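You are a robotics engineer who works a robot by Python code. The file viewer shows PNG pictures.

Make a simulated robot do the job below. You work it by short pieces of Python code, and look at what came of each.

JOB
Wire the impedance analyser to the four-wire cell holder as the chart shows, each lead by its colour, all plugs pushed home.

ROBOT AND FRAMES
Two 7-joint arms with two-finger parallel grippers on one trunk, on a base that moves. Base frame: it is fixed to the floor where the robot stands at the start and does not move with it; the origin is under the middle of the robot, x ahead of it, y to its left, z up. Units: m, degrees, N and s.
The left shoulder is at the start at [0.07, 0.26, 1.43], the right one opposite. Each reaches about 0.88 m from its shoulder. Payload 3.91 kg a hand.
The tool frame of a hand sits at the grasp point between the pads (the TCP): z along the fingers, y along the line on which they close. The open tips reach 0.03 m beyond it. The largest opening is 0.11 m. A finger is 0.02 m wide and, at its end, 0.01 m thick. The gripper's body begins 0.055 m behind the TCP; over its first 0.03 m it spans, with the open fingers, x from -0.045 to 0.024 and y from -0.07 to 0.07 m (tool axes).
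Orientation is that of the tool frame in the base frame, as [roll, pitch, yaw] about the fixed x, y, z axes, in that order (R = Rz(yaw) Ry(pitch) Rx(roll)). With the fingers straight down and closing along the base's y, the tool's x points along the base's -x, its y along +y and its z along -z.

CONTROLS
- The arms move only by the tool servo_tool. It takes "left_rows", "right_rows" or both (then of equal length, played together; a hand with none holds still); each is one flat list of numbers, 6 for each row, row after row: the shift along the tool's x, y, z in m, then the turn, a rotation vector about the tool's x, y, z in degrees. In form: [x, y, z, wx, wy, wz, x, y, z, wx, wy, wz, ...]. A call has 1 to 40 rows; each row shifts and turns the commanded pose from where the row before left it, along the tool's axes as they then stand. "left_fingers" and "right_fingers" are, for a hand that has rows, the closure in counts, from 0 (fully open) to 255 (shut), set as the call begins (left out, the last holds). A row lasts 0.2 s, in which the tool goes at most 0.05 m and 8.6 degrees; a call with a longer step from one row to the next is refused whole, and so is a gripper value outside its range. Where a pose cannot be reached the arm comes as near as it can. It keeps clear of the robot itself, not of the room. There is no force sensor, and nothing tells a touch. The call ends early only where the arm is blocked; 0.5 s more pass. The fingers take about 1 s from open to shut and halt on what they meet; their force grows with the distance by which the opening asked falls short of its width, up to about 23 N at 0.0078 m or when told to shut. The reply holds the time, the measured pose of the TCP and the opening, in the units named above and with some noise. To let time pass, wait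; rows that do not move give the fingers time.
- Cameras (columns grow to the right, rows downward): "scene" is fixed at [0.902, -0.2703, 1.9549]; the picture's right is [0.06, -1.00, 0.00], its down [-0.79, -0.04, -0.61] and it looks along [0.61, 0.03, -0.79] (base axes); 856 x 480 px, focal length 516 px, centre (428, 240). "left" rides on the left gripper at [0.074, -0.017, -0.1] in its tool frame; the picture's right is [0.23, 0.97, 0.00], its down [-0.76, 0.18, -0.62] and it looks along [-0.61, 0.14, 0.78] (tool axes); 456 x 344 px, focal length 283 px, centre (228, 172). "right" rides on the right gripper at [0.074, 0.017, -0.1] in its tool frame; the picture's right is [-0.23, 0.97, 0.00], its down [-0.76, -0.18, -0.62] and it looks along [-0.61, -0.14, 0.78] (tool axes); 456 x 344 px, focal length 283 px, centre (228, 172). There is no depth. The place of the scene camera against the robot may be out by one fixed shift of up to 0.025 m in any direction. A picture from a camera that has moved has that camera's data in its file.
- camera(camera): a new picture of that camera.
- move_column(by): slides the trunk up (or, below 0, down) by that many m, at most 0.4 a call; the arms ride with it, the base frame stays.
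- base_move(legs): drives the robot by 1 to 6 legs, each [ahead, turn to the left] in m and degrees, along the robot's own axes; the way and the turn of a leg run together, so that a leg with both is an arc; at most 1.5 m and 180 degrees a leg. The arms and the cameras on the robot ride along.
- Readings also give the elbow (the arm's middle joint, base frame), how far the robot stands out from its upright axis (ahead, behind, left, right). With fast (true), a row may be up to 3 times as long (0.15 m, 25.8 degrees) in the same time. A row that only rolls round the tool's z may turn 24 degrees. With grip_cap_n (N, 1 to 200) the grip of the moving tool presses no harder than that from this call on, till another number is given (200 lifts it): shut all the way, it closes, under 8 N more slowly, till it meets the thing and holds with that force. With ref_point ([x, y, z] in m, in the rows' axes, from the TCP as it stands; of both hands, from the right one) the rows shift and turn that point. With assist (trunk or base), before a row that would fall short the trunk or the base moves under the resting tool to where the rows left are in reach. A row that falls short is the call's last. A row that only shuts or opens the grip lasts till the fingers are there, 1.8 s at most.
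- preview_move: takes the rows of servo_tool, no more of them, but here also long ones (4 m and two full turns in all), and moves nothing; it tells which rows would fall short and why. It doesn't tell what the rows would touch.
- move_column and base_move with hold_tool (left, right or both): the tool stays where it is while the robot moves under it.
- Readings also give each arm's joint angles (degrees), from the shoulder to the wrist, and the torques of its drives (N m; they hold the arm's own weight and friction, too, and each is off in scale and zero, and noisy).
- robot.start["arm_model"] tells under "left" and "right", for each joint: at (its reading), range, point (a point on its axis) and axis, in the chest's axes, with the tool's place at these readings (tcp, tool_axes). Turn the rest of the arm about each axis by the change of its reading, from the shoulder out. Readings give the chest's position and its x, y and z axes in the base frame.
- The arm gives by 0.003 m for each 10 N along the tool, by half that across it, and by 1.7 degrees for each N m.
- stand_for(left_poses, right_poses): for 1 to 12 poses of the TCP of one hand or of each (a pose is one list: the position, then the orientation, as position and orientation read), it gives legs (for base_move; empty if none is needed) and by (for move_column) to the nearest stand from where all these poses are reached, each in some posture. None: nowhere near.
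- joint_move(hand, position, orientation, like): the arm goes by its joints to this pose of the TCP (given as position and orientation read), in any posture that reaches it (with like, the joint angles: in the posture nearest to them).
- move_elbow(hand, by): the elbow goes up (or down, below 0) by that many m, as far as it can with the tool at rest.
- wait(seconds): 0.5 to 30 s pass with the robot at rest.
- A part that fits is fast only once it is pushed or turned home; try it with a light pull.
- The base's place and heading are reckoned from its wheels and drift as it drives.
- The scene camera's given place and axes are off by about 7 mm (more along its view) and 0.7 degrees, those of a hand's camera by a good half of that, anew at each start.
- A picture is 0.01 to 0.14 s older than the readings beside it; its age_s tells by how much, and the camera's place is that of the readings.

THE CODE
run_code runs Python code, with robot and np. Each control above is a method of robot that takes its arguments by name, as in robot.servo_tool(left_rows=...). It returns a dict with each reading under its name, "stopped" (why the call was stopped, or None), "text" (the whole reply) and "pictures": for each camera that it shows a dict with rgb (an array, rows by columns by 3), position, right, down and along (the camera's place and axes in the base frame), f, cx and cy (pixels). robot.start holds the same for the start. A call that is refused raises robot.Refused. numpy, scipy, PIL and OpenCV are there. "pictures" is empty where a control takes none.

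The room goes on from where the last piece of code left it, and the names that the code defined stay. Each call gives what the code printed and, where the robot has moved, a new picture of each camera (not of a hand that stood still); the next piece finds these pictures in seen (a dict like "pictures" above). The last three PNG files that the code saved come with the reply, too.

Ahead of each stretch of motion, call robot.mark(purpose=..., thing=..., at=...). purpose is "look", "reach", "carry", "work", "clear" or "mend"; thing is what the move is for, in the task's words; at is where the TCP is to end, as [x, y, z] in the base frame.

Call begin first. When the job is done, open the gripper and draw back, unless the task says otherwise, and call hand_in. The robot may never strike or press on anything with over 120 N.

Request:
begin()

```text
The code runs in /workdir/runs/start0.
clock: 0.0
left_position: [0.594, 0.2171, 0.9092]
left_orientation: [-179.9, 0.0, -179.9]
left_finger_gap: 0.1099
left_joint angles: [29.7, -2.3, -3.8, 62.8, -0.5, -92.5, 5.0]
left_joint torques: [20.72, -1.19, -2.08, 8.88, 0.12, 0.04, -0.16]
left_elbow: [0.286, 0.2416, 1.1166]
right_position: [0.594, -0.2165, 0.9905]
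right_orientation: [-180.0, 0.0, 180.0]
right_finger_gap: 0.11
right_joint angles: [31.2, -4.3, 3.1, 75.1, -18.2, -107.0, 17.1]
right_joint torques: [27.86, -2.4, 0.96, 5.59, 0.15, -0.22, 0.15]
right_elbow: [0.2877, -0.2315, 1.1236]
trunk travel left (down, up): [-0.94, 0.0]
robot x, y, heading: [-0.0005, -0.0008, 0.2]
stands out: [0.643, 0.284, 0.323, 0.323]
chest position: [-0.0, 0.0002, 1.429]
chest axes: [[1.0, 0.0, -0.0002], [0.0, 1.0, 0.0], [0.0002, 0.0, 1.0]]
at 0 s; pictures: scene, right, left
```

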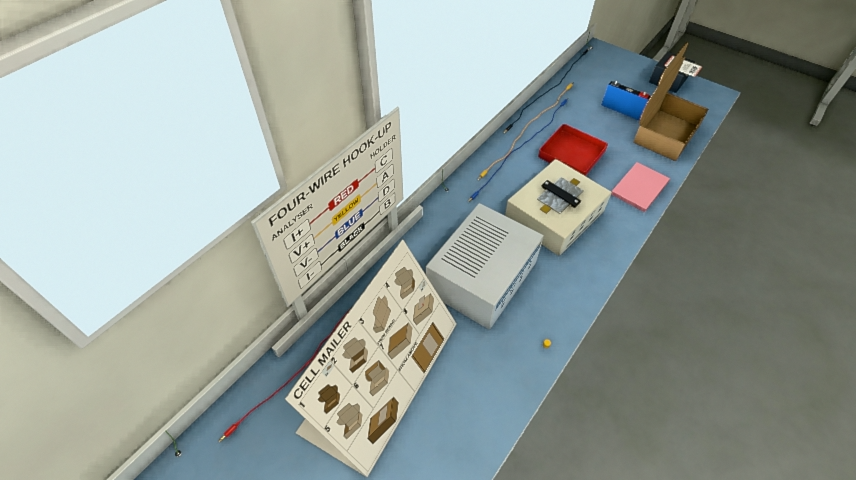

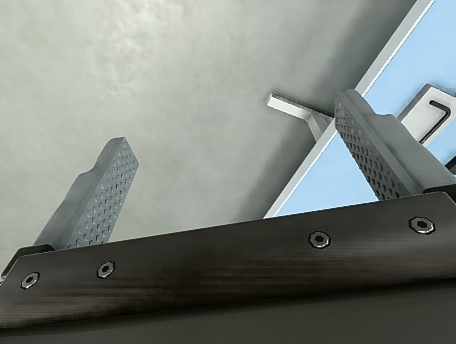

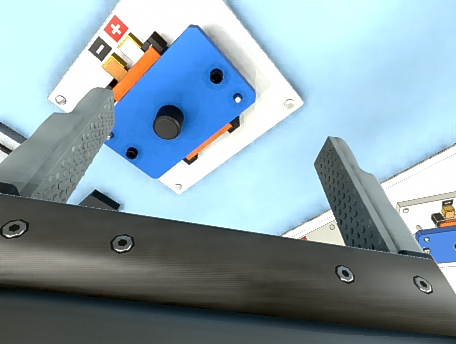

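```python
import numpy as np, cv2
from PIL import Image
s=robot.start
print(s.keys())
for k,v in s.items():
    if k not in ('pictures','text'): print(k,v)
for n,p in s['pictures'].items():
    print(n,{k:(v if k!='rgb' else v.shape) for k,v in p.items()})
def crop(p,box,sc,name):
    im=Image.fromarray(p['rgb']).crop(box)
    im=im.resize((int(im.width*sc),int(im.height*sc)),Image.BICUBIC); im.save(name)
P=s['pictures']['scene']
crop(P,(240,90,440,340),5,'a.png')
crop(P,(410,130,690,370),4.5,'b.png')
crop(P,(440,20,760,220),4,'c.png')
```

```text
dict_keys(['stopped', 'text', 'clock', 'left_position', 'left_orientation', 'left_finger_gap', 'left_joint angles', 'left_joint torques', 'left_elbow', 'right_position', 'right_orientation', 'right_finger_gap', 'right_joint angles', 'right_joint torques', 'right_elbow', 'trunk travel left (down, up)', 'robot x, y, heading', 'stands out', 'chest position', 'chest axes', 'pictures', 'arm_model'])
stopped None
clock 0.0
left_position [0.594, 0.2171, 0.9092]
left_orientation [-179.9, 0.0, -179.9]
left_finger_gap 0.1099
left_joint angles [29.7, -2.3, -3.8, 62.8, -0.5, -92.5, 5.0]
left_joint torques [20.72, -1.19, -2.08, 8.88, 0.12, 0.04, -0.16]
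left_elbow [0.286, 0.2416, 1.1166]
right_position [0.594, -0.2165, 0.9905]
right_orientation [-180.0, 0.0, 180.0]
right_finger_gap 0.11
right_joint angles [31.2, -4.3, 3.1, 75.1, -18.2, -107.0, 17.1]
right_joint torques [27.86, -2.4, 0.96, 5.59, 0.15, -0.22, 0.15]
right_elbow [0.2877, -0.2315, 1.1236]
trunk travel left (down, up) [-0.94, 0.0]
robot x, y, heading [-0.0005, -0.0008, 0.2]
stands out [0.643, 0.284, 0.323, 0.323]
chest position [-0.0, 0.0002, 1.429]
chest axes [[1.0, 0.0, -0.0002], [0.0, 1.0, 0.0], [0.0002, 0.0, 1.0]]
arm_model {'left': {'at': [29.71, -2.29, -3.83, 62.75, -0.54, -92.53, 5.01], 'range': [[-66.0, 170.0], [-23.0, 147.0], [-147.0, 147.0], [2.0, 144.0], [-84.0, 84.0], [-115.0, 115.0], [-172.0, 172.0]], 'point': [[0.0697, 0.1878, 0.0001], [0.0697, 0.2601, 0.0001], [0.126, 0.2556, -0.0984], [0.284, 0.243, -0.3128], [0.5166, 0.2248, -0.3335], [0.5937, 0.218, -0.33], [0.5937, 0.218, -0.385]], 'axis': [[0.0, -1.0, 0.0], [0.8684, 0.0, 0.4958], [-0.4954, 0.04, 0.8677], [-0.0778, -0.997, 0.0015], [-0.0444, 0.005, 0.999], [-0.0871, -0.9962, 0.0011], [-0.0003, 0.0011, 1.0]], 'slides': [False, False, False, False, False, False, False], 'tcp': [0.5938, 0.2178, -0.52], 'tool_axes': [[-1.0, -0.0002, -0.0003], [-0.0002, 1.0, -0.0011], [0.0003, -0.0011, -1.0]]}, 'right': {'at': [31.24, -4.3, 3.07, 75.08, -18.23, -106.99, 17.08], 'range': [[-66.0, 170.0], [-23.0, 147.0], [-147.0, 147.0], [2.0, 144.0], [-84.0, 84.0], [-115.0, 115.0], [-172.0, 172.0]], 'point': [[0.0697, -0.1878, 0.0001], [0.0697, -0.2602, 0.0001], [0.1285, -0.2516, -0.0967], [0.292, -0.2335, -0.3065], [0.5235, -0.2383, -0.2717], [0.5944, -0.2165, -0.2491], [0.5944, -0.2165, -0.3041]], 'axis': [[0.0, -1.0, 0.0], [-0.8549, 0.0, -0.5188], [0.5173, 0.0749, -0.8525], [-0.0069, -0.9958, -0.0917], [0.2795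, 0.0861, -0.9563], [0.2937, -0.9559, -0.0002], [0.0002, 0.0003, -1.0]], 'slides': [False, False, False, False, False, False, False], 'tcp': [0.5944, -0.2164, -0.4391], 'tool_axes': [[-1.0, 0.0001, -0.0002], [0.0001, 1.0, 0.0003], [0.0002, 0.0003, -1.0]]}}
scene {'position': array([ 0.902 , -0.2703,  1.9549]), 'right': array([ 0.0565, -0.9984,  0.    ]), 'down': array([-0.7916, -0.0448, -0.6093]), 'along': array([ 0.6084,  0.0344, -0.7929]), 'f': 515.8, 'cx': 428.0, 'cy': 240.0, 'age_s': 0.094, 'rgb': (480, 856, 3)}
right {'position': array([ 0.521 , -0.2002,  1.091 ]), 'right': array([2.276e-01, 9.737e-01, 6.000e-04]), 'down': array([ 0.7613, -0.1783,  0.6234]), 'along': array([ 0.6072, -0.1415, -0.7819]), 'f': 283.0, 'cx': 228.0, 'cy': 172.0, 'age_s': 0.101, 'rgb': (344, 456, 3)}
left {'position': array([0.5202, 0.2   , 1.0093]), 'right': array([-0.2265,  0.974 , -0.0018]), 'down': array([0.762 , 0.1784, 0.6225]), 'along': array([ 0.6067,  0.1396, -0.7826]), 'f': 283.0, 'cx': 228.0, 'cy': 172.0, 'age_s': 0.099, 'rgb': (344, 456, 3)}
at 0 s; pictures: a.png, b.png, c.png
```

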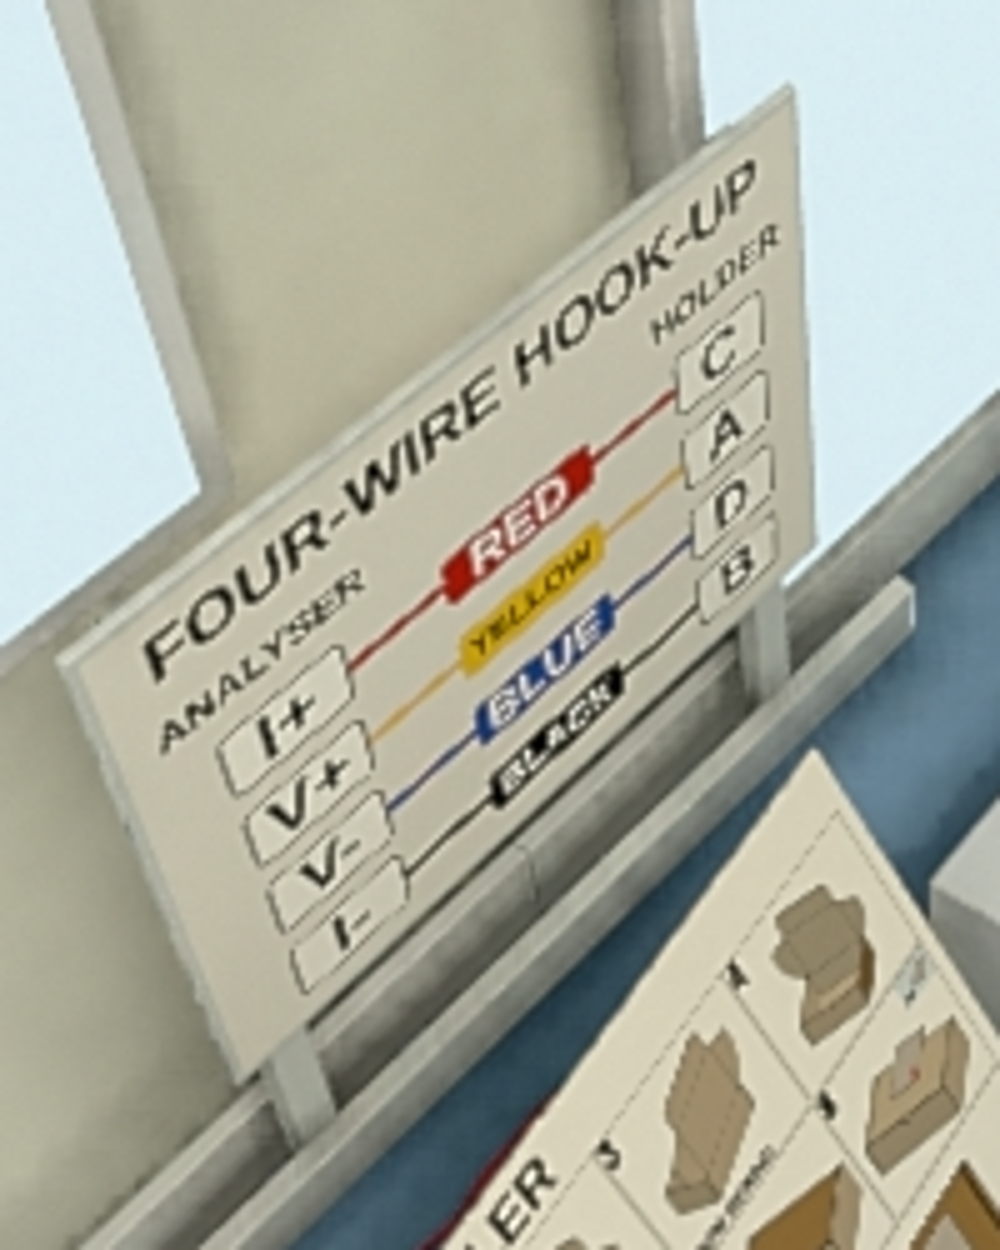

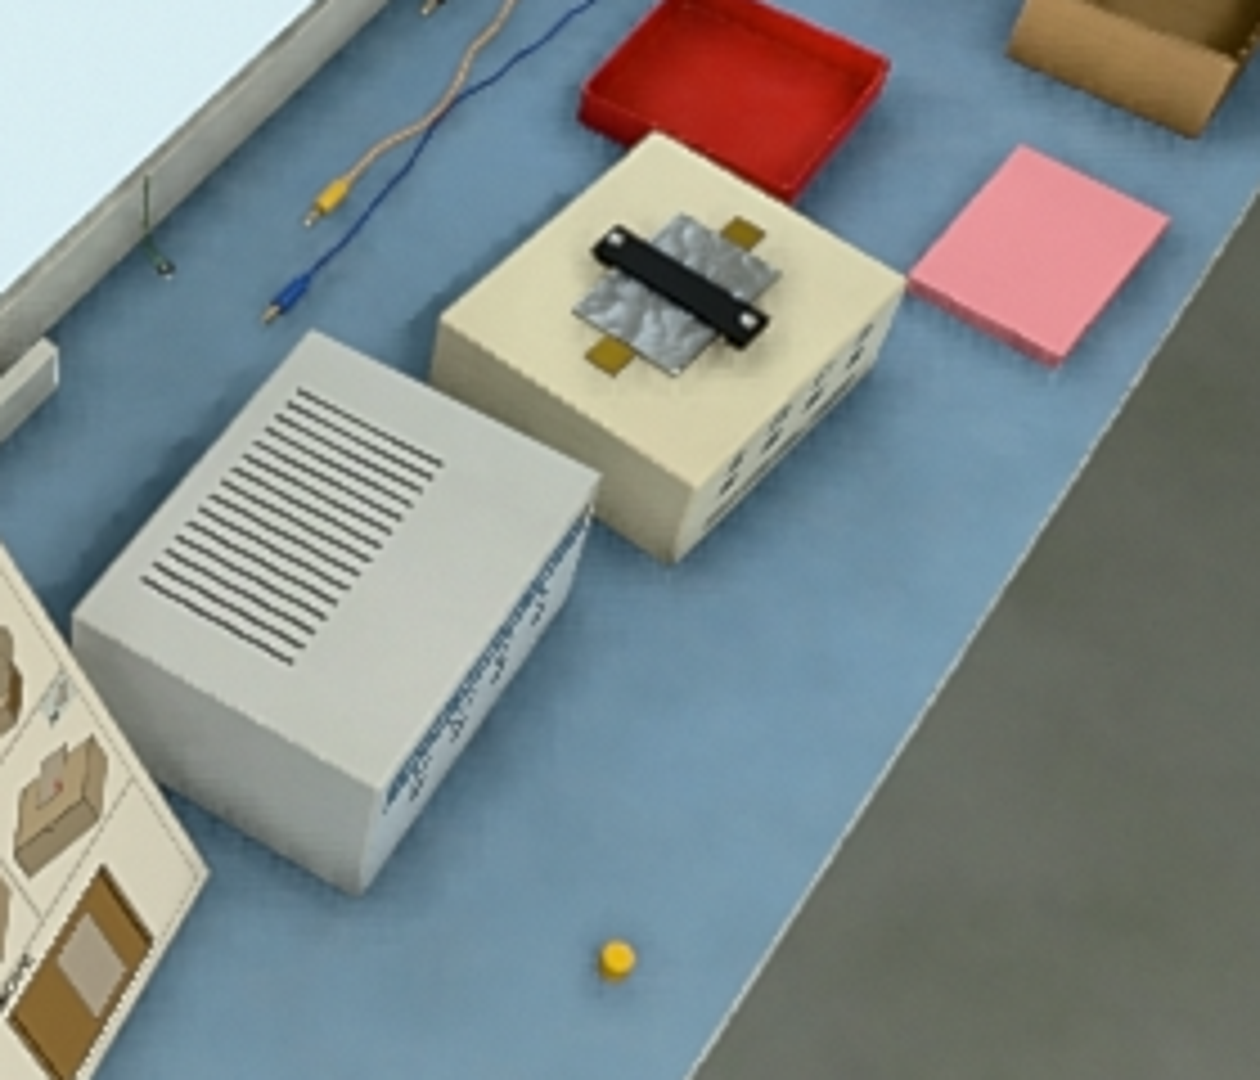

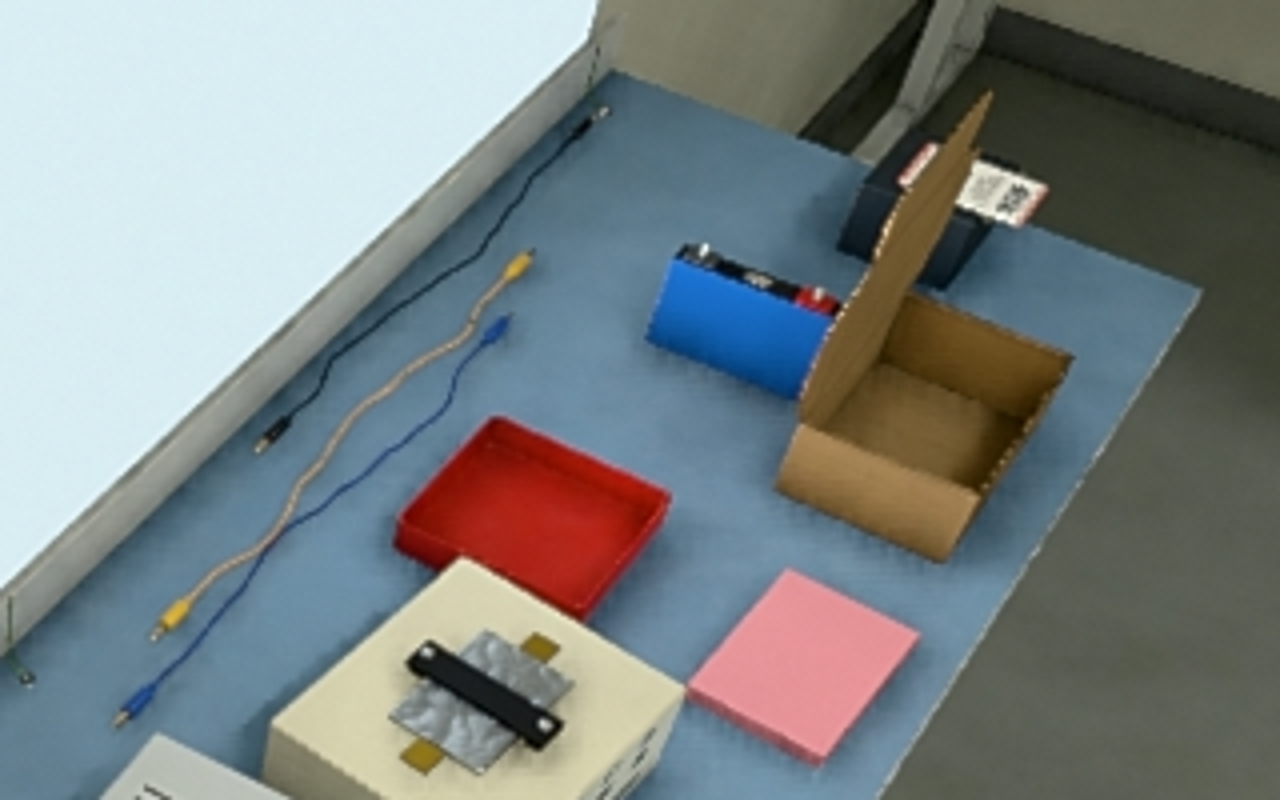

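```python
def ray(p,u,v):
    d=np.array(p['along'])+np.array(p['right'])*(u-p['cx'])/p['f']+np.array(p['down'])*(v-p['cy'])/p['f']
    return d/np.linalg.norm(d)
def onz(p,u,v,z):
    d=ray(p,u,v); o=np.array(p['position']); return o+d*(z-o[2])/d[2]
def proj(p,X):
    d=np.array(X)-np.array(p['position']); z=d@p['along']
    return np.array([p['cx']+p['f']*(d@p['right'])/z,p['cy']+p['f']*(d@p['down'])/z])
np.set_printoptions(precision=4,suppress=True,linewidth=150)
R0=s['pictures']['right'];L0=s['pictures']['left']
crop(R0,(0,0,456,344),3,'a.png');crop(L0,(0,0,456,344),3,'b.png')
crop(P,(140,230,480,480),4,'c.png')
for z in (0.7,0.75,0.8,0.85,0.9):
    a=onz(P,493,480,z);b=onz(P,740,92,z);c=onz(P,593,38,z)
    r1=onz(R0,277,217,z);r2=onz(R0,436,0,z)
    d=(b-a)/np.linalg.norm(b-a); n=np.array([-d[1],d[0],0])
    print(z,a,b,c,np.degrees(np.arctan2(d[1],d[0])),(c-a)@n,(r1-a)@n,(r2-a)@n, np.degrees(np.arctan2(*(r1-r2)[[1,0]])))
```

```text
0.7 [ 1.1902 -0.4012  0.7   ] [ 2.6678 -1.4005  0.7   ] [ 3.0222 -0.8758  0.7   ] -34.07094555055012 0.6332046839496301 0.0373093796000928 0.0409562203310201 -34.58504216455146
0.75 [ 1.1787 -0.396   0.75  ] [ 2.5975 -1.3555  0.75  ] [ 2.9377 -0.8516  0.75  ] -34.07094555055012 0.6079753954027485 0.008000531347981718 0.01118102415935322 -34.58504216455148
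0.8 [ 1.1672 -0.3907  0.8   ] [ 2.5271 -1.3105  0.8   ] [ 2.8533 -0.8275  0.8   ] -34.07094555055012 0.5827461068558669 -0.021308316904129213 -0.018594172012313726 -34.58504216455147
0.85 [ 1.1557 -0.3855  0.85  ] [ 2.4567 -1.2654  0.85  ] [ 2.7688 -0.8034  0.85  ] -34.07094555055012 0.5575168183089856 -0.05061716515624017 -0.04836936818398063 -34.58504216455147
0.9 [ 1.1443 -0.3803  0.9   ] [ 2.3864 -1.2204  0.9   ] [ 2.6843 -0.7793  0.9   ] -34.07094555055012 0.5322875297621043 -0.07992601340835107 -0.07814456435564746 -34.585042164551474
at 0 s; pictures: a.png, b.png, c.png
```

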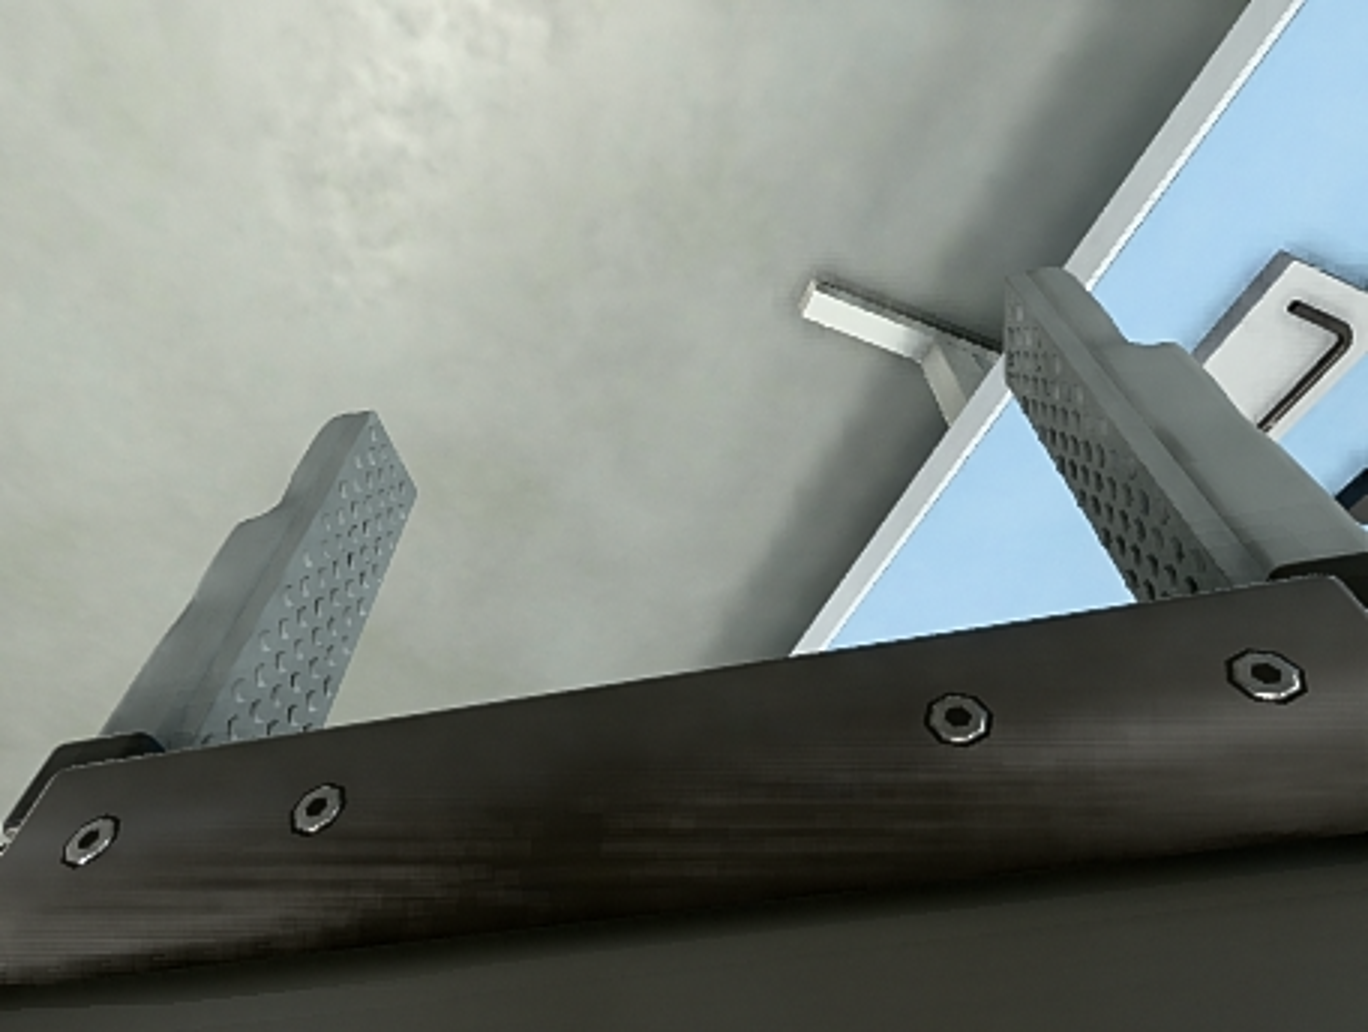

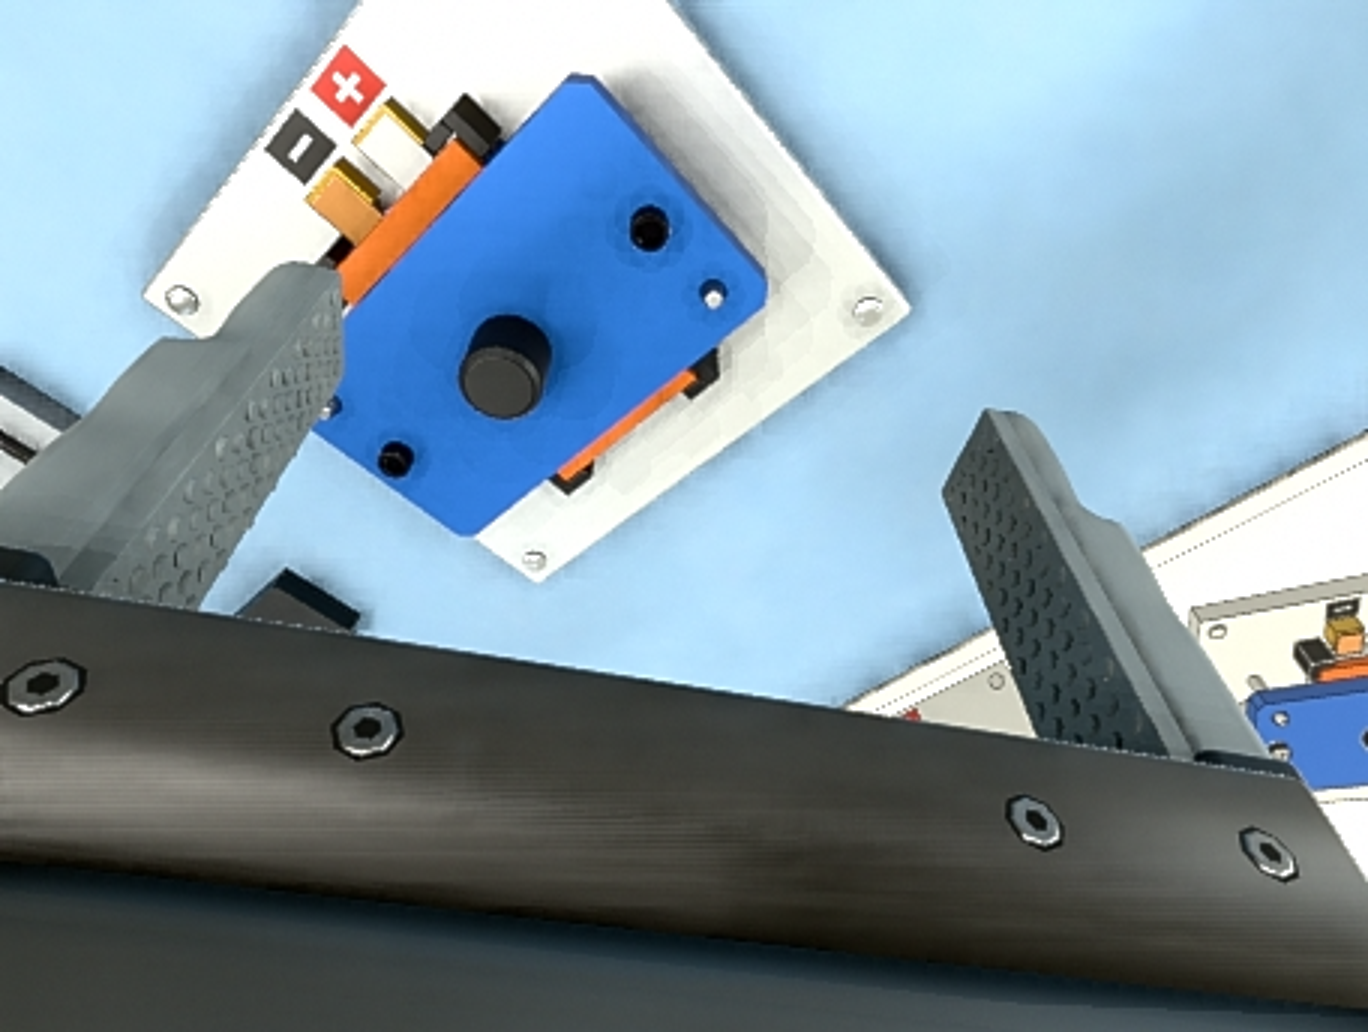

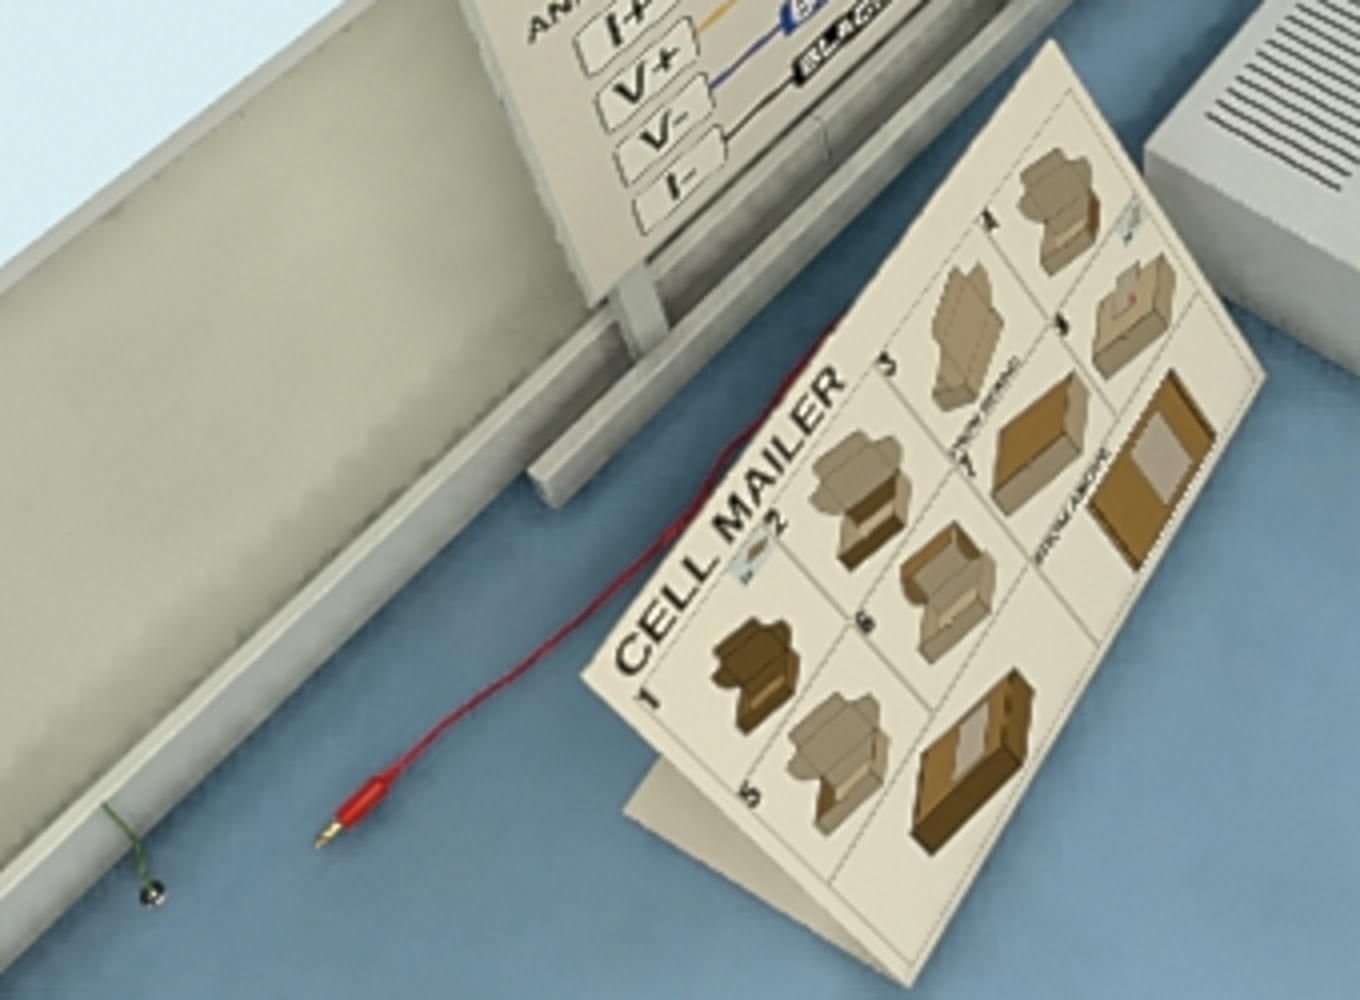

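```python
TH=np.radians(55.8); ZT=0.76
Rb=np.array([[np.cos(TH),-np.sin(TH),0],[np.sin(TH),np.cos(TH),0],[0,0,1]])
Ob=onz(P,493,480,ZT); Ob[2]=0
def B(X): return Rb.T@(np.array(X)-Ob)
def W(b): return Rb@np.array(b)+Ob
print('Ob',Ob,'robot',B([0,0,0]))
pts={'red1 tip':(219,441),'red1 back':(238,424),'blue1 tip':(469,201),'blue1 back':(478,191),'yel1 tip':(478,179),'yel1 back':(487,171),
'blk1 tip':(504,133),'blk1 back':(513,124),'blk2 back':(583,54),'blk2 tip':(592,47),'yel2 back':(566,90),'yel2 tip':(573,83),'blue2 back':(560,106),'blue2 tip':(568,98),
'an FL bot':(490,328),'hold FL bot':(560,255),'hold BL bot':(507,214),'knob':(547,344),'card FL':(367,476),'card FR':(456,324),'card BL':(296,433),'chart foot L':(278,356),'chart foot R':(423,215),
'pink FL':(645,211),'pink BL':(612,196),'tray BL':(539,156),'box FL':(676,160),'box BL':(635,142),'cell BL':(602,105),'bench back':(135,480),'bench back2':(593,38)}
for k,(u,v) in pts.items(): print(k,B(onz(P,u,v,ZT)))
def height(p,bot,top,z=ZT):
    X=onz(p,*bot,z); hs=np.linspace(0,0.8,801); e=[np.linalg.norm(proj(p,X+[0,0,h])-top) for h in hs]; i=np.argmin(e); return hs[i],e[i]
print('an h',height(P,(490,328),(493.5,305.5)),'hold h',height(P,(560,255),(564,237.5)))
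def plan(p,z,x0,x1,y0,y1,res,name):
    xs=np.arange(x1,x0,-res);ys=np.arange(y1,y0,-res)
    G=np.stack(np.meshgrid(xs,ys,indexing='ij'),-1); G=np.concatenate([G,np.full(G.shape[:2]+(1,),z)],-1)
    X=G@Rb.T+Ob; d=X-p['position']; zz=d@p['along']
    u=p['cx']+p['f']*(d@p['right'])/zz; v=p['cy']+p['f']*(d@p['down'])/zz
    u[zz<0.01]=-10
    im=cv2.remap(p['rgb'],u.astype(np.float32),v.astype(np.float32),cv2.INTER_CUBIC)
    for x in np.arange(np.ceil(x0*10)/10,x1,0.1):
        r=int((x1-x)/res); cv2.line(im,(0,r),(12,r),(255,255,0),1); cv2.putText(im,'%.1f'%x,(14,r+4),0,0.4,(255,255,0))
    for y in np.arange(np.ceil(y0*10)/10,y1,0.1):
        c=int((y1-y)/res); cv2.line(im,(c,0),(c,12),(255,0,255),1); cv2.putText(im,'%.1f'%y,(c-12,24),0,0.4,(255,0,255))
    if name: Image.fromarray(im).save(name)
    return im
plan(P,ZT,-0.2,0.8,-1.9,0.5,0.0015,'a.png');
```

```text
Ob [ 1.1764 -0.3949  0.    ] robot [-0.3346  1.195   0.    ]
red1 tip [0.5337 0.306  0.76  ]
red1 back [0.5295 0.2552 0.76  ]
blue1 tip [ 0.4988 -0.6306  0.76  ]
blue1 back [ 0.5003 -0.6826  0.76  ]
yel1 tip [ 0.5298 -0.7262  0.76  ]
yel1 back [ 0.5268 -0.774   0.76  ]
blk1 tip [ 0.5824 -0.9652  0.76  ]
blk1 back [ 0.5828 -1.025   0.76  ]
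blk2 back [ 0.586  -1.5658  0.76  ]
blk2 tip [ 0.5798 -1.6335  0.76  ]
yel2 back [ 0.5275 -1.313   0.76  ]
yel2 tip [ 0.527  -1.3679  0.76  ]
blue2 back [ 0.4995 -1.2149  0.76  ]
blue2 tip [ 0.4986 -1.2745  0.76  ]
an FL bot [ 0.2056 -0.3019  0.76  ]
hold FL bot [ 0.1747 -0.6186  0.76  ]
hold BL bot [ 0.377  -0.6573  0.76  ]
knob [ 0.0663 -0.3517  0.76  ]
card FL [0.2207 0.1588 0.76  ]
card FR [ 0.2821 -0.258   0.76  ]
card BL [0.4091 0.1885 0.76  ]
chart foot L [0.5822 0.0844 0.76  ]
chart foot R [ 0.5773 -0.4989  0.76  ]
pink FL [ 0.0488 -0.9237  0.76  ]
pink BL [ 0.1557 -0.9197  0.76  ]
tray BL [ 0.4278 -0.9384  0.76  ]
box FL [ 0.0573 -1.198   0.76  ]
box BL [ 0.2018 -1.1984  0.76  ]
cell BL [ 0.3803 -1.3134  0.76  ]
bench back [0.6118 0.4684 0.76  ]
bench back2 [ 0.6068 -1.6968  0.76  ]
an h (np.float64(0.113), np.float64(1.0125264881794231)) hold h (np.float64(0.079), np.float64(1.949399251584913))
at 0 s; pictures: a.png
```

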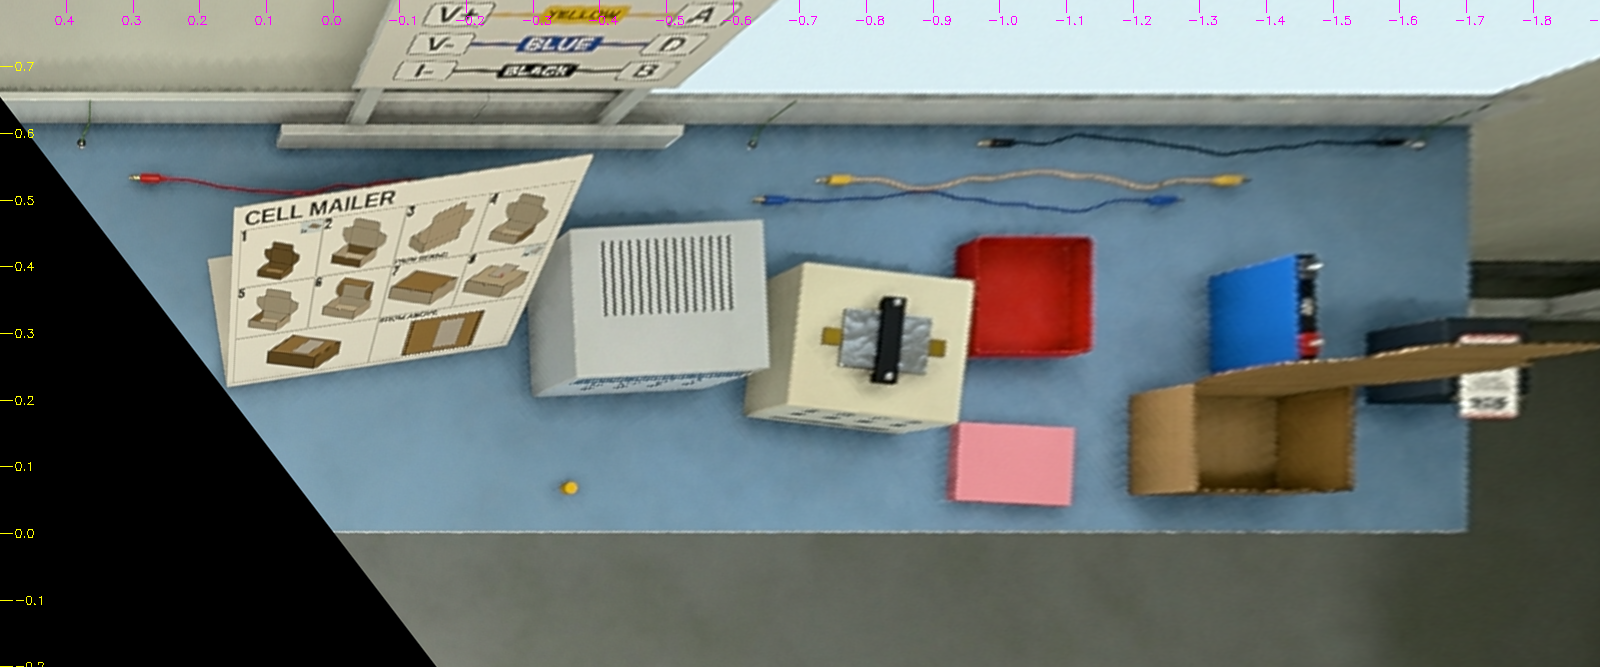

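```python
print('cam',B(P['position']))
for uv in [(267,106),(272,94),(307,120),(333,116)]:
    print('foot',uv,B(onz(R0,*uv,0.0)),B(onz(R0,*uv,0.04)))
for uv in [(812,125),(818,127),(835,95),(856,75),(686,33),(760,58),(640,54),(670,22),(660,58)]:
    print('floor',uv,B(onz(P,*uv,0.0)))
def onX(p,u,v,X):
    o=B(p['position']); d=Rb.T@ray(p,u,v); return o+d*(X-o[0])/d[0]
for X in (0.59,0.60,0.62):
    print('chart',X,[onX(P,*uv,X) for uv in [(252,221),(398,107),(403,200),(287,307)]])
for X in (0.31,0.33): print('card topL',onX(P,285,399,X))
for X in (0.37,0.39): print('card topR',onX(P,403,240,X))
print('lid',onX(P,687,43,0.2),onX(P,687,43,0.22),onX(P,657,84,0.21))
print('upstand top',onX(P,112,480,0.61),onX(P,589,30,0.61))
print('window',onX(P,86,338,0.62),onX(P,86,350,0.62),onX(P,278,190,0.62),onX(P,403,203,0.62),onX(P,588,30,0.62))
crop(P,(600,0,856,160),5,'a.png')
print(B(s['left_position']),B(s['right_position']))
for uv in [(49,98),(303,101),(180,193)]: print(B(onz(L0,*uv,0.77)))
for uv in [(428,85),(456,100),(448,165)]: print(B(onz(R0,*uv,0.78)))
```

```text
cam [-0.0512  0.297   1.9549]
foot (267, 106) [0.1309 0.2255 0.    ] [0.1185 0.2411 0.04  ]
foot (272, 94) [0.1268 0.28   0.    ] [0.1145 0.2936 0.04  ]
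foot (307, 120) [0.32   0.2287 0.    ] [0.3007 0.2442 0.04  ]
foot (333, 116) [0.4135 0.2849 0.    ] [0.3908 0.2984 0.04  ]
floor (812, 125) [-0.388  -2.9067  0.    ]
floor (818, 127) [-0.4198 -2.909  -0.    ]
floor (835, 95) [-0.4304 -3.2898  0.    ]
floor (856, 75) [-0.49   -3.5922  0.    ]
floor (686, 33) [ 0.5431 -3.4125  0.    ]
floor (760, 58) [ 0.0484 -3.4148  0.    ]
floor (640, 54) [ 0.692  -2.9797  0.    ]
floor (670, 22) [ 0.685  -3.4827  0.    ]
floor (660, 58) [ 0.5691 -3.0161  0.    ]
chart 0.59 [array([0.59  , 0.0055, 1.2054]), array([ 0.59  , -0.4271,  1.2012]), array([ 0.59  , -0.426 ,  0.8836]), array([0.59  , 0.0088, 0.8896])]
chart 0.6 [array([0.6   , 0.001 , 1.1937]), array([ 0.6   , -0.4384,  1.1895]), array([ 0.6   , -0.4372,  0.8669]), array([0.6   , 0.0043, 0.873 ])]
chart 0.62 [array([ 0.62  , -0.0081,  1.1703]), array([ 0.62 , -0.461,  1.166]), array([ 0.62  , -0.4598,  0.8335]), array([ 0.62  , -0.0047,  0.8398])]
card topL [0.31   0.1979 1.1535]
card topL [0.33   0.1924 1.1091]
card topR [ 0.37   -0.171   1.1382]
card topR [ 0.39   -0.1932  1.0994]
lid [ 0.2    -1.3625  1.0519] [ 0.22   -1.4947  0.98  ] [ 0.21   -1.2094  0.9838]
upstand top [0.61   0.4867 0.8299] [ 0.61   -1.6314  0.825 ]
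window [0.62   0.3294 1.1976] [0.62   0.3422 1.1749] [ 0.62   -0.0842  1.1949] [ 0.62   -0.459   0.8211] [ 0.62   -1.6487  0.8135]
[0.1788 0.8257 0.9092] [-0.1798  0.582   0.9905]
[0.092  0.6872 0.77  ]
[0.2485 0.8528 0.77  ]
[0.2481 0.6862 0.77  ]
[0.0476 0.6184 0.78  ]
[0.092  0.6162 0.78  ]
[0.1606 0.5405 0.78  ]
at 0 s; pictures: a.png
```

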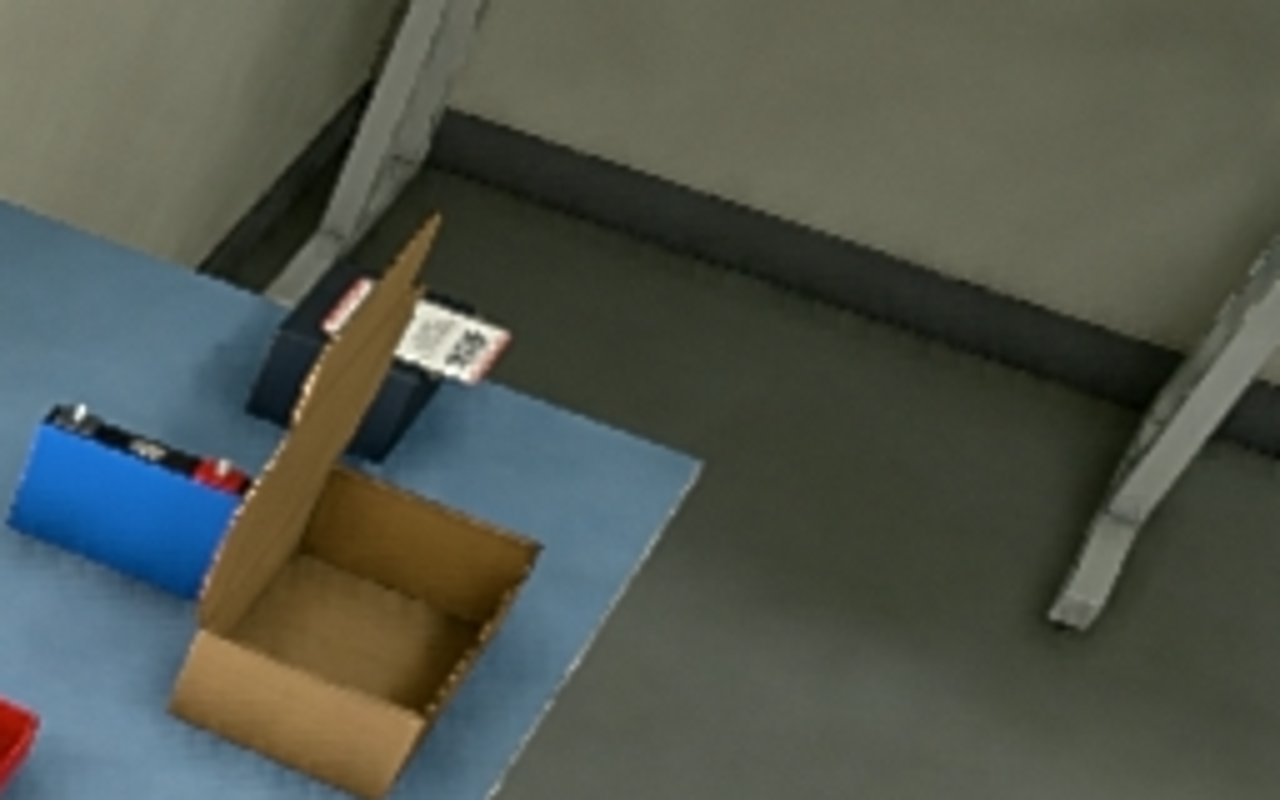

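```python
from scipy.spatial.transform import Rotation as Rot, Slerp
ST=dict(s)
def upd(r):
    for k,v in r.items():
        if k!='pictures': ST[k]=v
    if r.get('stopped'): print('STOPPED',r['stopped'])
    return r
def pose(h): return np.array(ST[h+'_position']),Rot.from_euler('xyz',ST[h+'_orientation'],degrees=True).as_matrix()
def Rz(a): return Rot.from_euler('z',a,degrees=True).as_matrix()
def Ry(a): return Rot.from_euler('y',a,degrees=True).as_matrix()
def Rx(a): return Rot.from_euler('x',a,degrees=True).as_matrix()
RD=np.diag([-1.,1,-1])
def rows_from(poses,start):
    p,R=start; out=[]
    for q,Q in poses:
        out+=list(R.T@(q-p))+list(Rot.from_matrix(R.T@Q).as_rotvec(degrees=True)); p,R=q,Q
    return [float(x) for x in out]
def lin(a,b,n):
    sl=Slerp([0,1],Rot.from_matrix([a[1],b[1]]))
    return [(a[0]+(b[0]-a[0])*t,sl(t).as_matrix()) for t in np.arange(1,n+1)/n]
a=pose('right')
for z in (0.75,0.9,1.1):
    w=(np.array([0.36,-0.05,z]),RD)
    ps=lin(a,w,5)+lin(w,(np.array([-0.14,-0.05,z]),RD),25)
    r=robot.preview_move(right_rows=rows_from(ps,a))
    print(z,r['text'],'\n')
print(r.keys())
```

```text
0.75 right hand would fall short: row 22, 23, 24, 25, 26, 27, 28, 29, 30 (row 22: the arm would meet the robot's body; short by 0.024 m and 0.0 degrees; no clear posture reaches the last pose from here; it does with the base 0.1 m ahead and 0.0 to the left; with assist the robot looks for a place from which the rows are in reach) 

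0.9 right hand would fall short: row 22, 23, 24, 25, 26, 27, 28, 29, 30 (row 22: the arm would meet the robot's body; short by 0.019 m and 0.0 degrees; no clear posture reaches the last pose from here; it does with the base 0.1 m ahead and 0.0 to the left; with assist the robot looks for a place from which the rows are in reach) 

1.1 right hand would fall short: row 1, 2, 3, 4, 5, 6, 7, 8, 9, 10, 11, 12, 13, 14, 15, 16, 17, 18, 19, 20, 21, 22, 23, 24, 25, 26, 27, 28, 29, 30 (row 1: the arm would meet the robot's body; short by 0.021 m and 0.0 degrees; no clear posture reaches the last pose from here; it does with the base -0.45 m ahead and 0.0 to the left and the trunk moved by -0.15; with assist the robot looks for a place from which the rows are in reach) 

dict_keys(['stopped', 'text', 'right hand would fall short', 'pictures'])
at 0 s; pictures: scene
```

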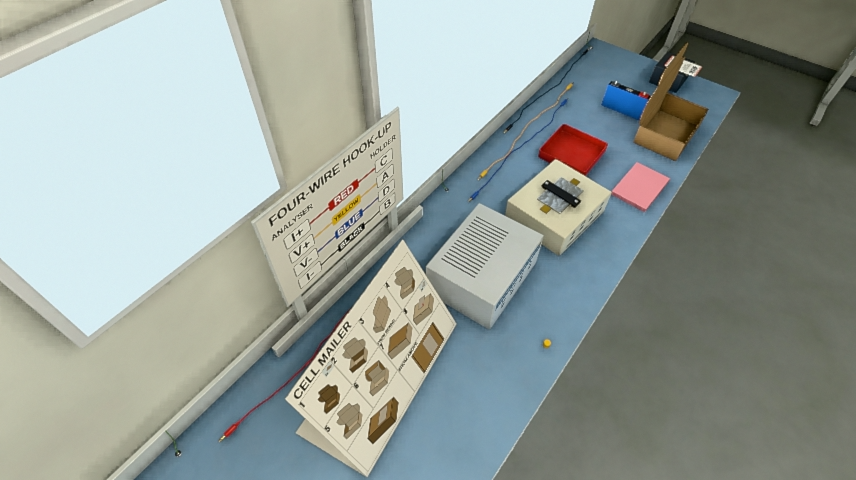

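```python
from scipy.optimize import least_squares
AM=s['arm_model']
def fk(h,q):
    m=AM[h]; T=np.eye(4); pts=[]
    for i in range(7):
        p=np.array(m['point'][i]); ax=np.array(m['axis'][i]); ax=ax/np.linalg.norm(ax)
        pts.append(T[:3,:3]@p+T[:3,3])
        R=Rot.from_rotvec(ax*np.radians(q[i]-m['at'][i])).as_matrix()
        A=np.eye(4);A[:3,:3]=R;A[:3,3]=p-R@p; T=T@A
    tcp=T[:3,:3]@np.array(m['tcp'])+T[:3,3]; R=T[:3,:3]@np.array(m['tool_axes']).T
    return tcp,R,np.array(pts)
def ik(h,p,R,q0=None,w=0.0003,qp=None):
    rg=np.array(AM[h]['range']); q0=np.array(AM[h]['at'] if q0 is None else q0,float); qp=q0 if qp is None else np.array(qp)
    def f(q):
        t,Q,_=fk(h,q); return np.r_[(t-p)*10,Rot.from_matrix(R.T@Q).as_rotvec()*2,w*(q-qp)]
    r=least_squares(f,np.clip(q0,rg[:,0]+1.1,rg[:,1]-1.1),bounds=(rg[:,0]+1,rg[:,1]-1))
    t,Q,pts=fk(h,r.x)
    return r.x,np.linalg.norm(t-p),np.degrees(np.linalg.norm(Rot.from_matrix(R.T@Q).as_rotvec())),pts
# hand orientation in bench axes: plug's tip heading yaw, lean (fingers toward the tip), roll (fingers toward +X side) 
def HR(yaw,lean,roll=0): return Rz(yaw)@Rx(roll)@Ry(-lean)@RD
print(HR(90,20,10),HR(-90,20,-10))
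def test(h,pb,R,stand,q0=None):
    x,y,a,cz=stand; c=np.array([x,y,cz]); A=Rz(a)
    q,e,er,pts=ik(h,A.T@(np.array(pb)-c),A.T@R,q0)
    pts=pts@A.T+c
    print(h,np.round(q),'err %.3f %.1f'%(e,er),'elb',pts[3].round(2),'w5',pts[4].round(2),'w6',pts[5].round(2)); return q
for cz in (1.2,1.3):
  for lean in (0,15):
    print(cz,lean)
    test('left',(0.53,0.275,0.79),HR(90,lean,8),(-0.17,-0.02,0,cz))
    test('right',(0.53,-0.31,0.79),HR(-90,lean,-8),(-0.17,-0.02,0,cz))
print('jacks')
for cz in (1.25,1.43):
  for lean in (0,20,35):
    print(cz,lean)
    test('left',(0.18,-0.33,0.83),HR(0,lean),(-0.15,-0.85,0,cz))
    test('left',(0.18,-0.54,0.83),HR(0,lean),(-0.15,-0.85,0,cz))
    test('right',(0.14,-0.65,0.82),HR(-8,lean),(-0.15,-0.85,0,cz))
    test('right',(0.12,-0.82,0.82),HR(-8,lean),(-0.15,-0.85,0,cz))
```

```text
[[-0.0594 -0.9848 -0.1632]
 [-0.9397  0.      0.342 ]
 [-0.3368  0.1736 -0.9254]] [[-0.0594  0.9848 -0.1632]
 [ 0.9397  0.     -0.342 ]
 [-0.3368 -0.1736 -0.9254]]
1.2 0
left [ 66.   3.   1.  11.   2. -85.  86.] err 0.002 0.5 elb [0.26 0.26 1.08] w5 [0.48 0.27 1.  ] w6 [0.55 0.27 0.98]
right [ 66.   2.   1.  11.   1. -85.  86.] err 0.002 0.4 elb [ 0.26 -0.3   1.08] w5 [ 0.48 -0.31  1.  ] w6 [ 0.55 -0.31  0.98]
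1.2 15
left [ 66.  -0. -15.  11.   2. -85.  93.] err 0.002 0.5 elb [0.26 0.23 1.07] w5 [0.48 0.23 0.99] w6 [0.55 0.23 0.97]
right [ 66.  -0. -16.  11.   1. -85.  94.] err 0.002 0.6 elb [ 0.26 -0.27  1.07] w5 [ 0.48 -0.26  0.99] w6 [ 0.55 -0.26  0.97]
1.3 0
left [ 59.   3.   1.  10.   0. -71.  87.] err 0.023 5.8 elb [0.24 0.26 1.13] w5 [0.44 0.27 1.02] w6 [0.52 0.27 0.99]
right [ 59.   2.   1.  10.   0. -71.  87.] err 0.023 5.8 elb [ 0.24 -0.3   1.13] w5 [ 0.44 -0.3   1.02] w6 [ 0.52 -0.31  0.99]
1.3 15
left [ 58.   0. -16.  10.   0. -72.  96.] err 0.024 6.0 elb [0.24 0.23 1.13] w5 [0.44 0.23 1.01] w6 [0.51 0.23 0.99]
right [ 58.  -0. -16.  10.   0. -72.  96.] err 0.024 6.0 elb [ 0.24 -0.27  1.13] w5 [ 0.44 -0.27  1.01] w6 [ 0.51 -0.26  0.99]
jacks
1.25 0
left [   4.    4.   45.  115.    0. -114.  -45.] err 0.015 6.0 elb [-0.03 -0.54  0.88] w5 [ 0.12 -0.39  0.97] w6 [ 0.17 -0.34  1.  ]
left [ -11.   -1.   10.  131.    1. -114.  -11.] err 0.015 6.6 elb [-0.12 -0.59  0.87] w5 [ 0.09 -0.56  0.96] w6 [ 0.16 -0.54  1.  ]
right [  17.  -22.  -72.   84.   26. -110.   57.] err 0.010 2.4 elb [ 0.03 -0.94  0.93] w5 [ 0.09 -0.72  0.98] w6 [ 0.13 -0.67  1.01]
right [   2.   -3.  -55.  116.   -0. -114.   63.] err 0.012 5.1 elb [-0.05 -1.07  0.87] w5 [ 0.07 -0.89  0.96] w6 [ 0.11 -0.83  1.  ]
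1.25 20
left [  12.   -4.   60.  119.   14. -112.  -72.] err 0.000 0.0 elb [ 0.01 -0.59  0.88] w5 [ 0.1  -0.4   0.97] w6 [ 0.12 -0.33  1.01]
left [ -16.   -5.   11.  137.   12. -101.  -24.] err 0.000 0.0 elb [-0.16 -0.62  0.88] w5 [ 0.05 -0.57  0.97] w6 [ 0.12 -0.54  1.01]
right [  23.  -21.  -82.   84.   -2. -108.   91.] err 0.000 0.0 elb [ 0.06 -0.95  0.94] w5 [ 0.08 -0.72  0.98] w6 [ 0.08 -0.64  1.  ]
right [  19.    5.  -82.  118.   -1. -114.   90.] err 0.004 1.8 elb [ 0.05 -1.11  0.89] w5 [ 0.06 -0.89  0.96] w6 [ 0.06 -0.82  0.99]
1.25 35
left [  24.  -10.   77.  120.   27. -110. -103.] err 0.000 0.0 elb [ 0.08 -0.62  0.91] w5 [ 0.1  -0.4   0.97] w6 [ 0.07 -0.33  0.99]
left [-13. -19.  14. 139.  62. -87. -85.] err 0.000 0.1 elb [-0.13 -0.71  0.89] w5 [ 0.06 -0.62  0.99] w6 [ 0.07 -0.54  0.99]
right [  31.  -22.  -97.   82.   -1. -109.  105.] err 0.000 0.0 elb [ 0.09 -0.94  0.96] w5 [ 0.05 -0.71  0.97] w6 [ 0.03 -0.63  0.98]
right [  34.    4. -104.  117.   -0. -114.  111.] err 0.009 3.6 elb [ 0.13 -1.11  0.93] w5 [ 0.05 -0.89  0.96] w6 [ 0.02 -0.82  0.97]
1.43 0
left [  3.   4.  49.  84. -21. -89. -28.] err 0.000 0.0 elb [-0.04 -0.54  1.06] w5 [ 0.11 -0.37  1.02] w6 [ 0.18 -0.33  1.02]
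left [-11.  -2.  12. 101.  -6. -90.  -7.] err 0.000 0.0 elb [-0.12 -0.6   1.05] w5 [ 0.1  -0.55  1.02] w6 [ 0.18 -0.54  1.02]
right [ 17. -22. -64.  51. -20. -74.  94.] err 0.011 3.0 elb [ 0.03 -0.94  1.11] w5 [ 0.13 -0.74  1.03] w6 [ 0.13 -0.67  1.01]
right [  1.  -2. -56.  86.   5. -88.  59.] err 0.000 0.0 elb [-0.06 -1.07  1.05] w5 [ 0.07 -0.88  1.01] w6 [ 0.12 -0.82  1.01]
1.43 20
left [ -8.  12.  47.  84. -60. -57.  15.] err 0.000 0.0 elb [-0.11 -0.49  1.07] w5 [ 0.04 -0.31  1.03] w6 [ 0.11 -0.33  1.01]
left [-20.  -3.  15. 106. -19. -65.   4.] err 0.000 0.0 elb [-0.18 -0.6   1.06] w5 [ 0.04 -0.54  1.02] w6 [ 0.12 -0.54  1.01]
right [ 20. -22. -90.  52.   0. -75.  97.] err 0.006 1.5 elb [ 0.03 -0.94  1.11] w5 [ 0.07 -0.73  1.02] w6 [ 0.07 -0.65  1.  ]
right [ 17.   4. -96.  86.  30. -84.  74.] err 0.000 0.0 elb [ 0.03 -1.11  1.07] w5 [ 0.02 -0.88  1.  ] w6 [ 0.06 -0.81  1.  ]
1.43 35
left [-18.  16.  38.  85. -47. -32.  15.] err 0.000 0.0 elb [-0.17 -0.47  1.08] w5 [ 0.   -0.32  1.02] w6 [ 0.07 -0.33  0.99]
left [-27.   4.   7. 105. -11. -42.   8.] err 0.000 0.0 elb [-0.22 -0.56  1.08] w5 [-0.   -0.53  1.  ] w6 [ 0.07 -0.54  0.99]
right [  23.  -22. -109.   52.   13.  -77.  101.] err 0.014 3.8 elb [ 0.04 -0.94  1.11] w5 [ 0.03 -0.73  1.  ] w6 [ 0.04 -0.66  0.98]
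right [  30.   -2. -124.   82.   31.  -90.  100.] err 0.000 0.0 elb [ 0.09 -1.07  1.1 ] w5 [ 0.01 -0.88  0.98] w6 [ 0.01 -0.8   0.98]
at 0 s; pictures: none, as the robot has not moved
```

```python
def HR(yaw,lean,tilt=0): return Ry(-tilt)@Rz(yaw)@Ry(-lean)@RD
def avg(cam,n=6):
    ps=[robot.camera(camera=cam)['pictures'][cam] for i in range(n)]
    p=dict(ps[0]); p['rgb']=np.clip(np.mean([q['rgb'].astype(float) for q in ps],0)+0.5,0,255).astype(np.uint8)
    for k in ('position','right','down','along'): p[k]=np.mean([q[k] for q in ps],0)
    return p
PA=avg('scene',8)
def warp(p,quad,size):
    M=cv2.getPerspectiveTransform(np.float32([[40,40],[size[0]-40,40],[size[0]-40,size[1]-40],[40,size[1]-40]]),np.float32(quad))
    return cv2.warpPerspective(p['rgb'],M,size,flags=cv2.INTER_CUBIC|cv2.WARP_INVERSE_MAP)
a=warp(PA,[(493.2,305),(542.7,235),(536,258),(489.5,328)],(700,360))
b=warp(PA,[(564,237),(611,192),(605.5,209),(559.5,255)],(700,360))
Image.fromarray(np.vstack([a,b])).save('a.png')
crop(PA,(480,180,620,335),8,'b.png')
```

```text
at 0 s; pictures: a.png, b.png
```

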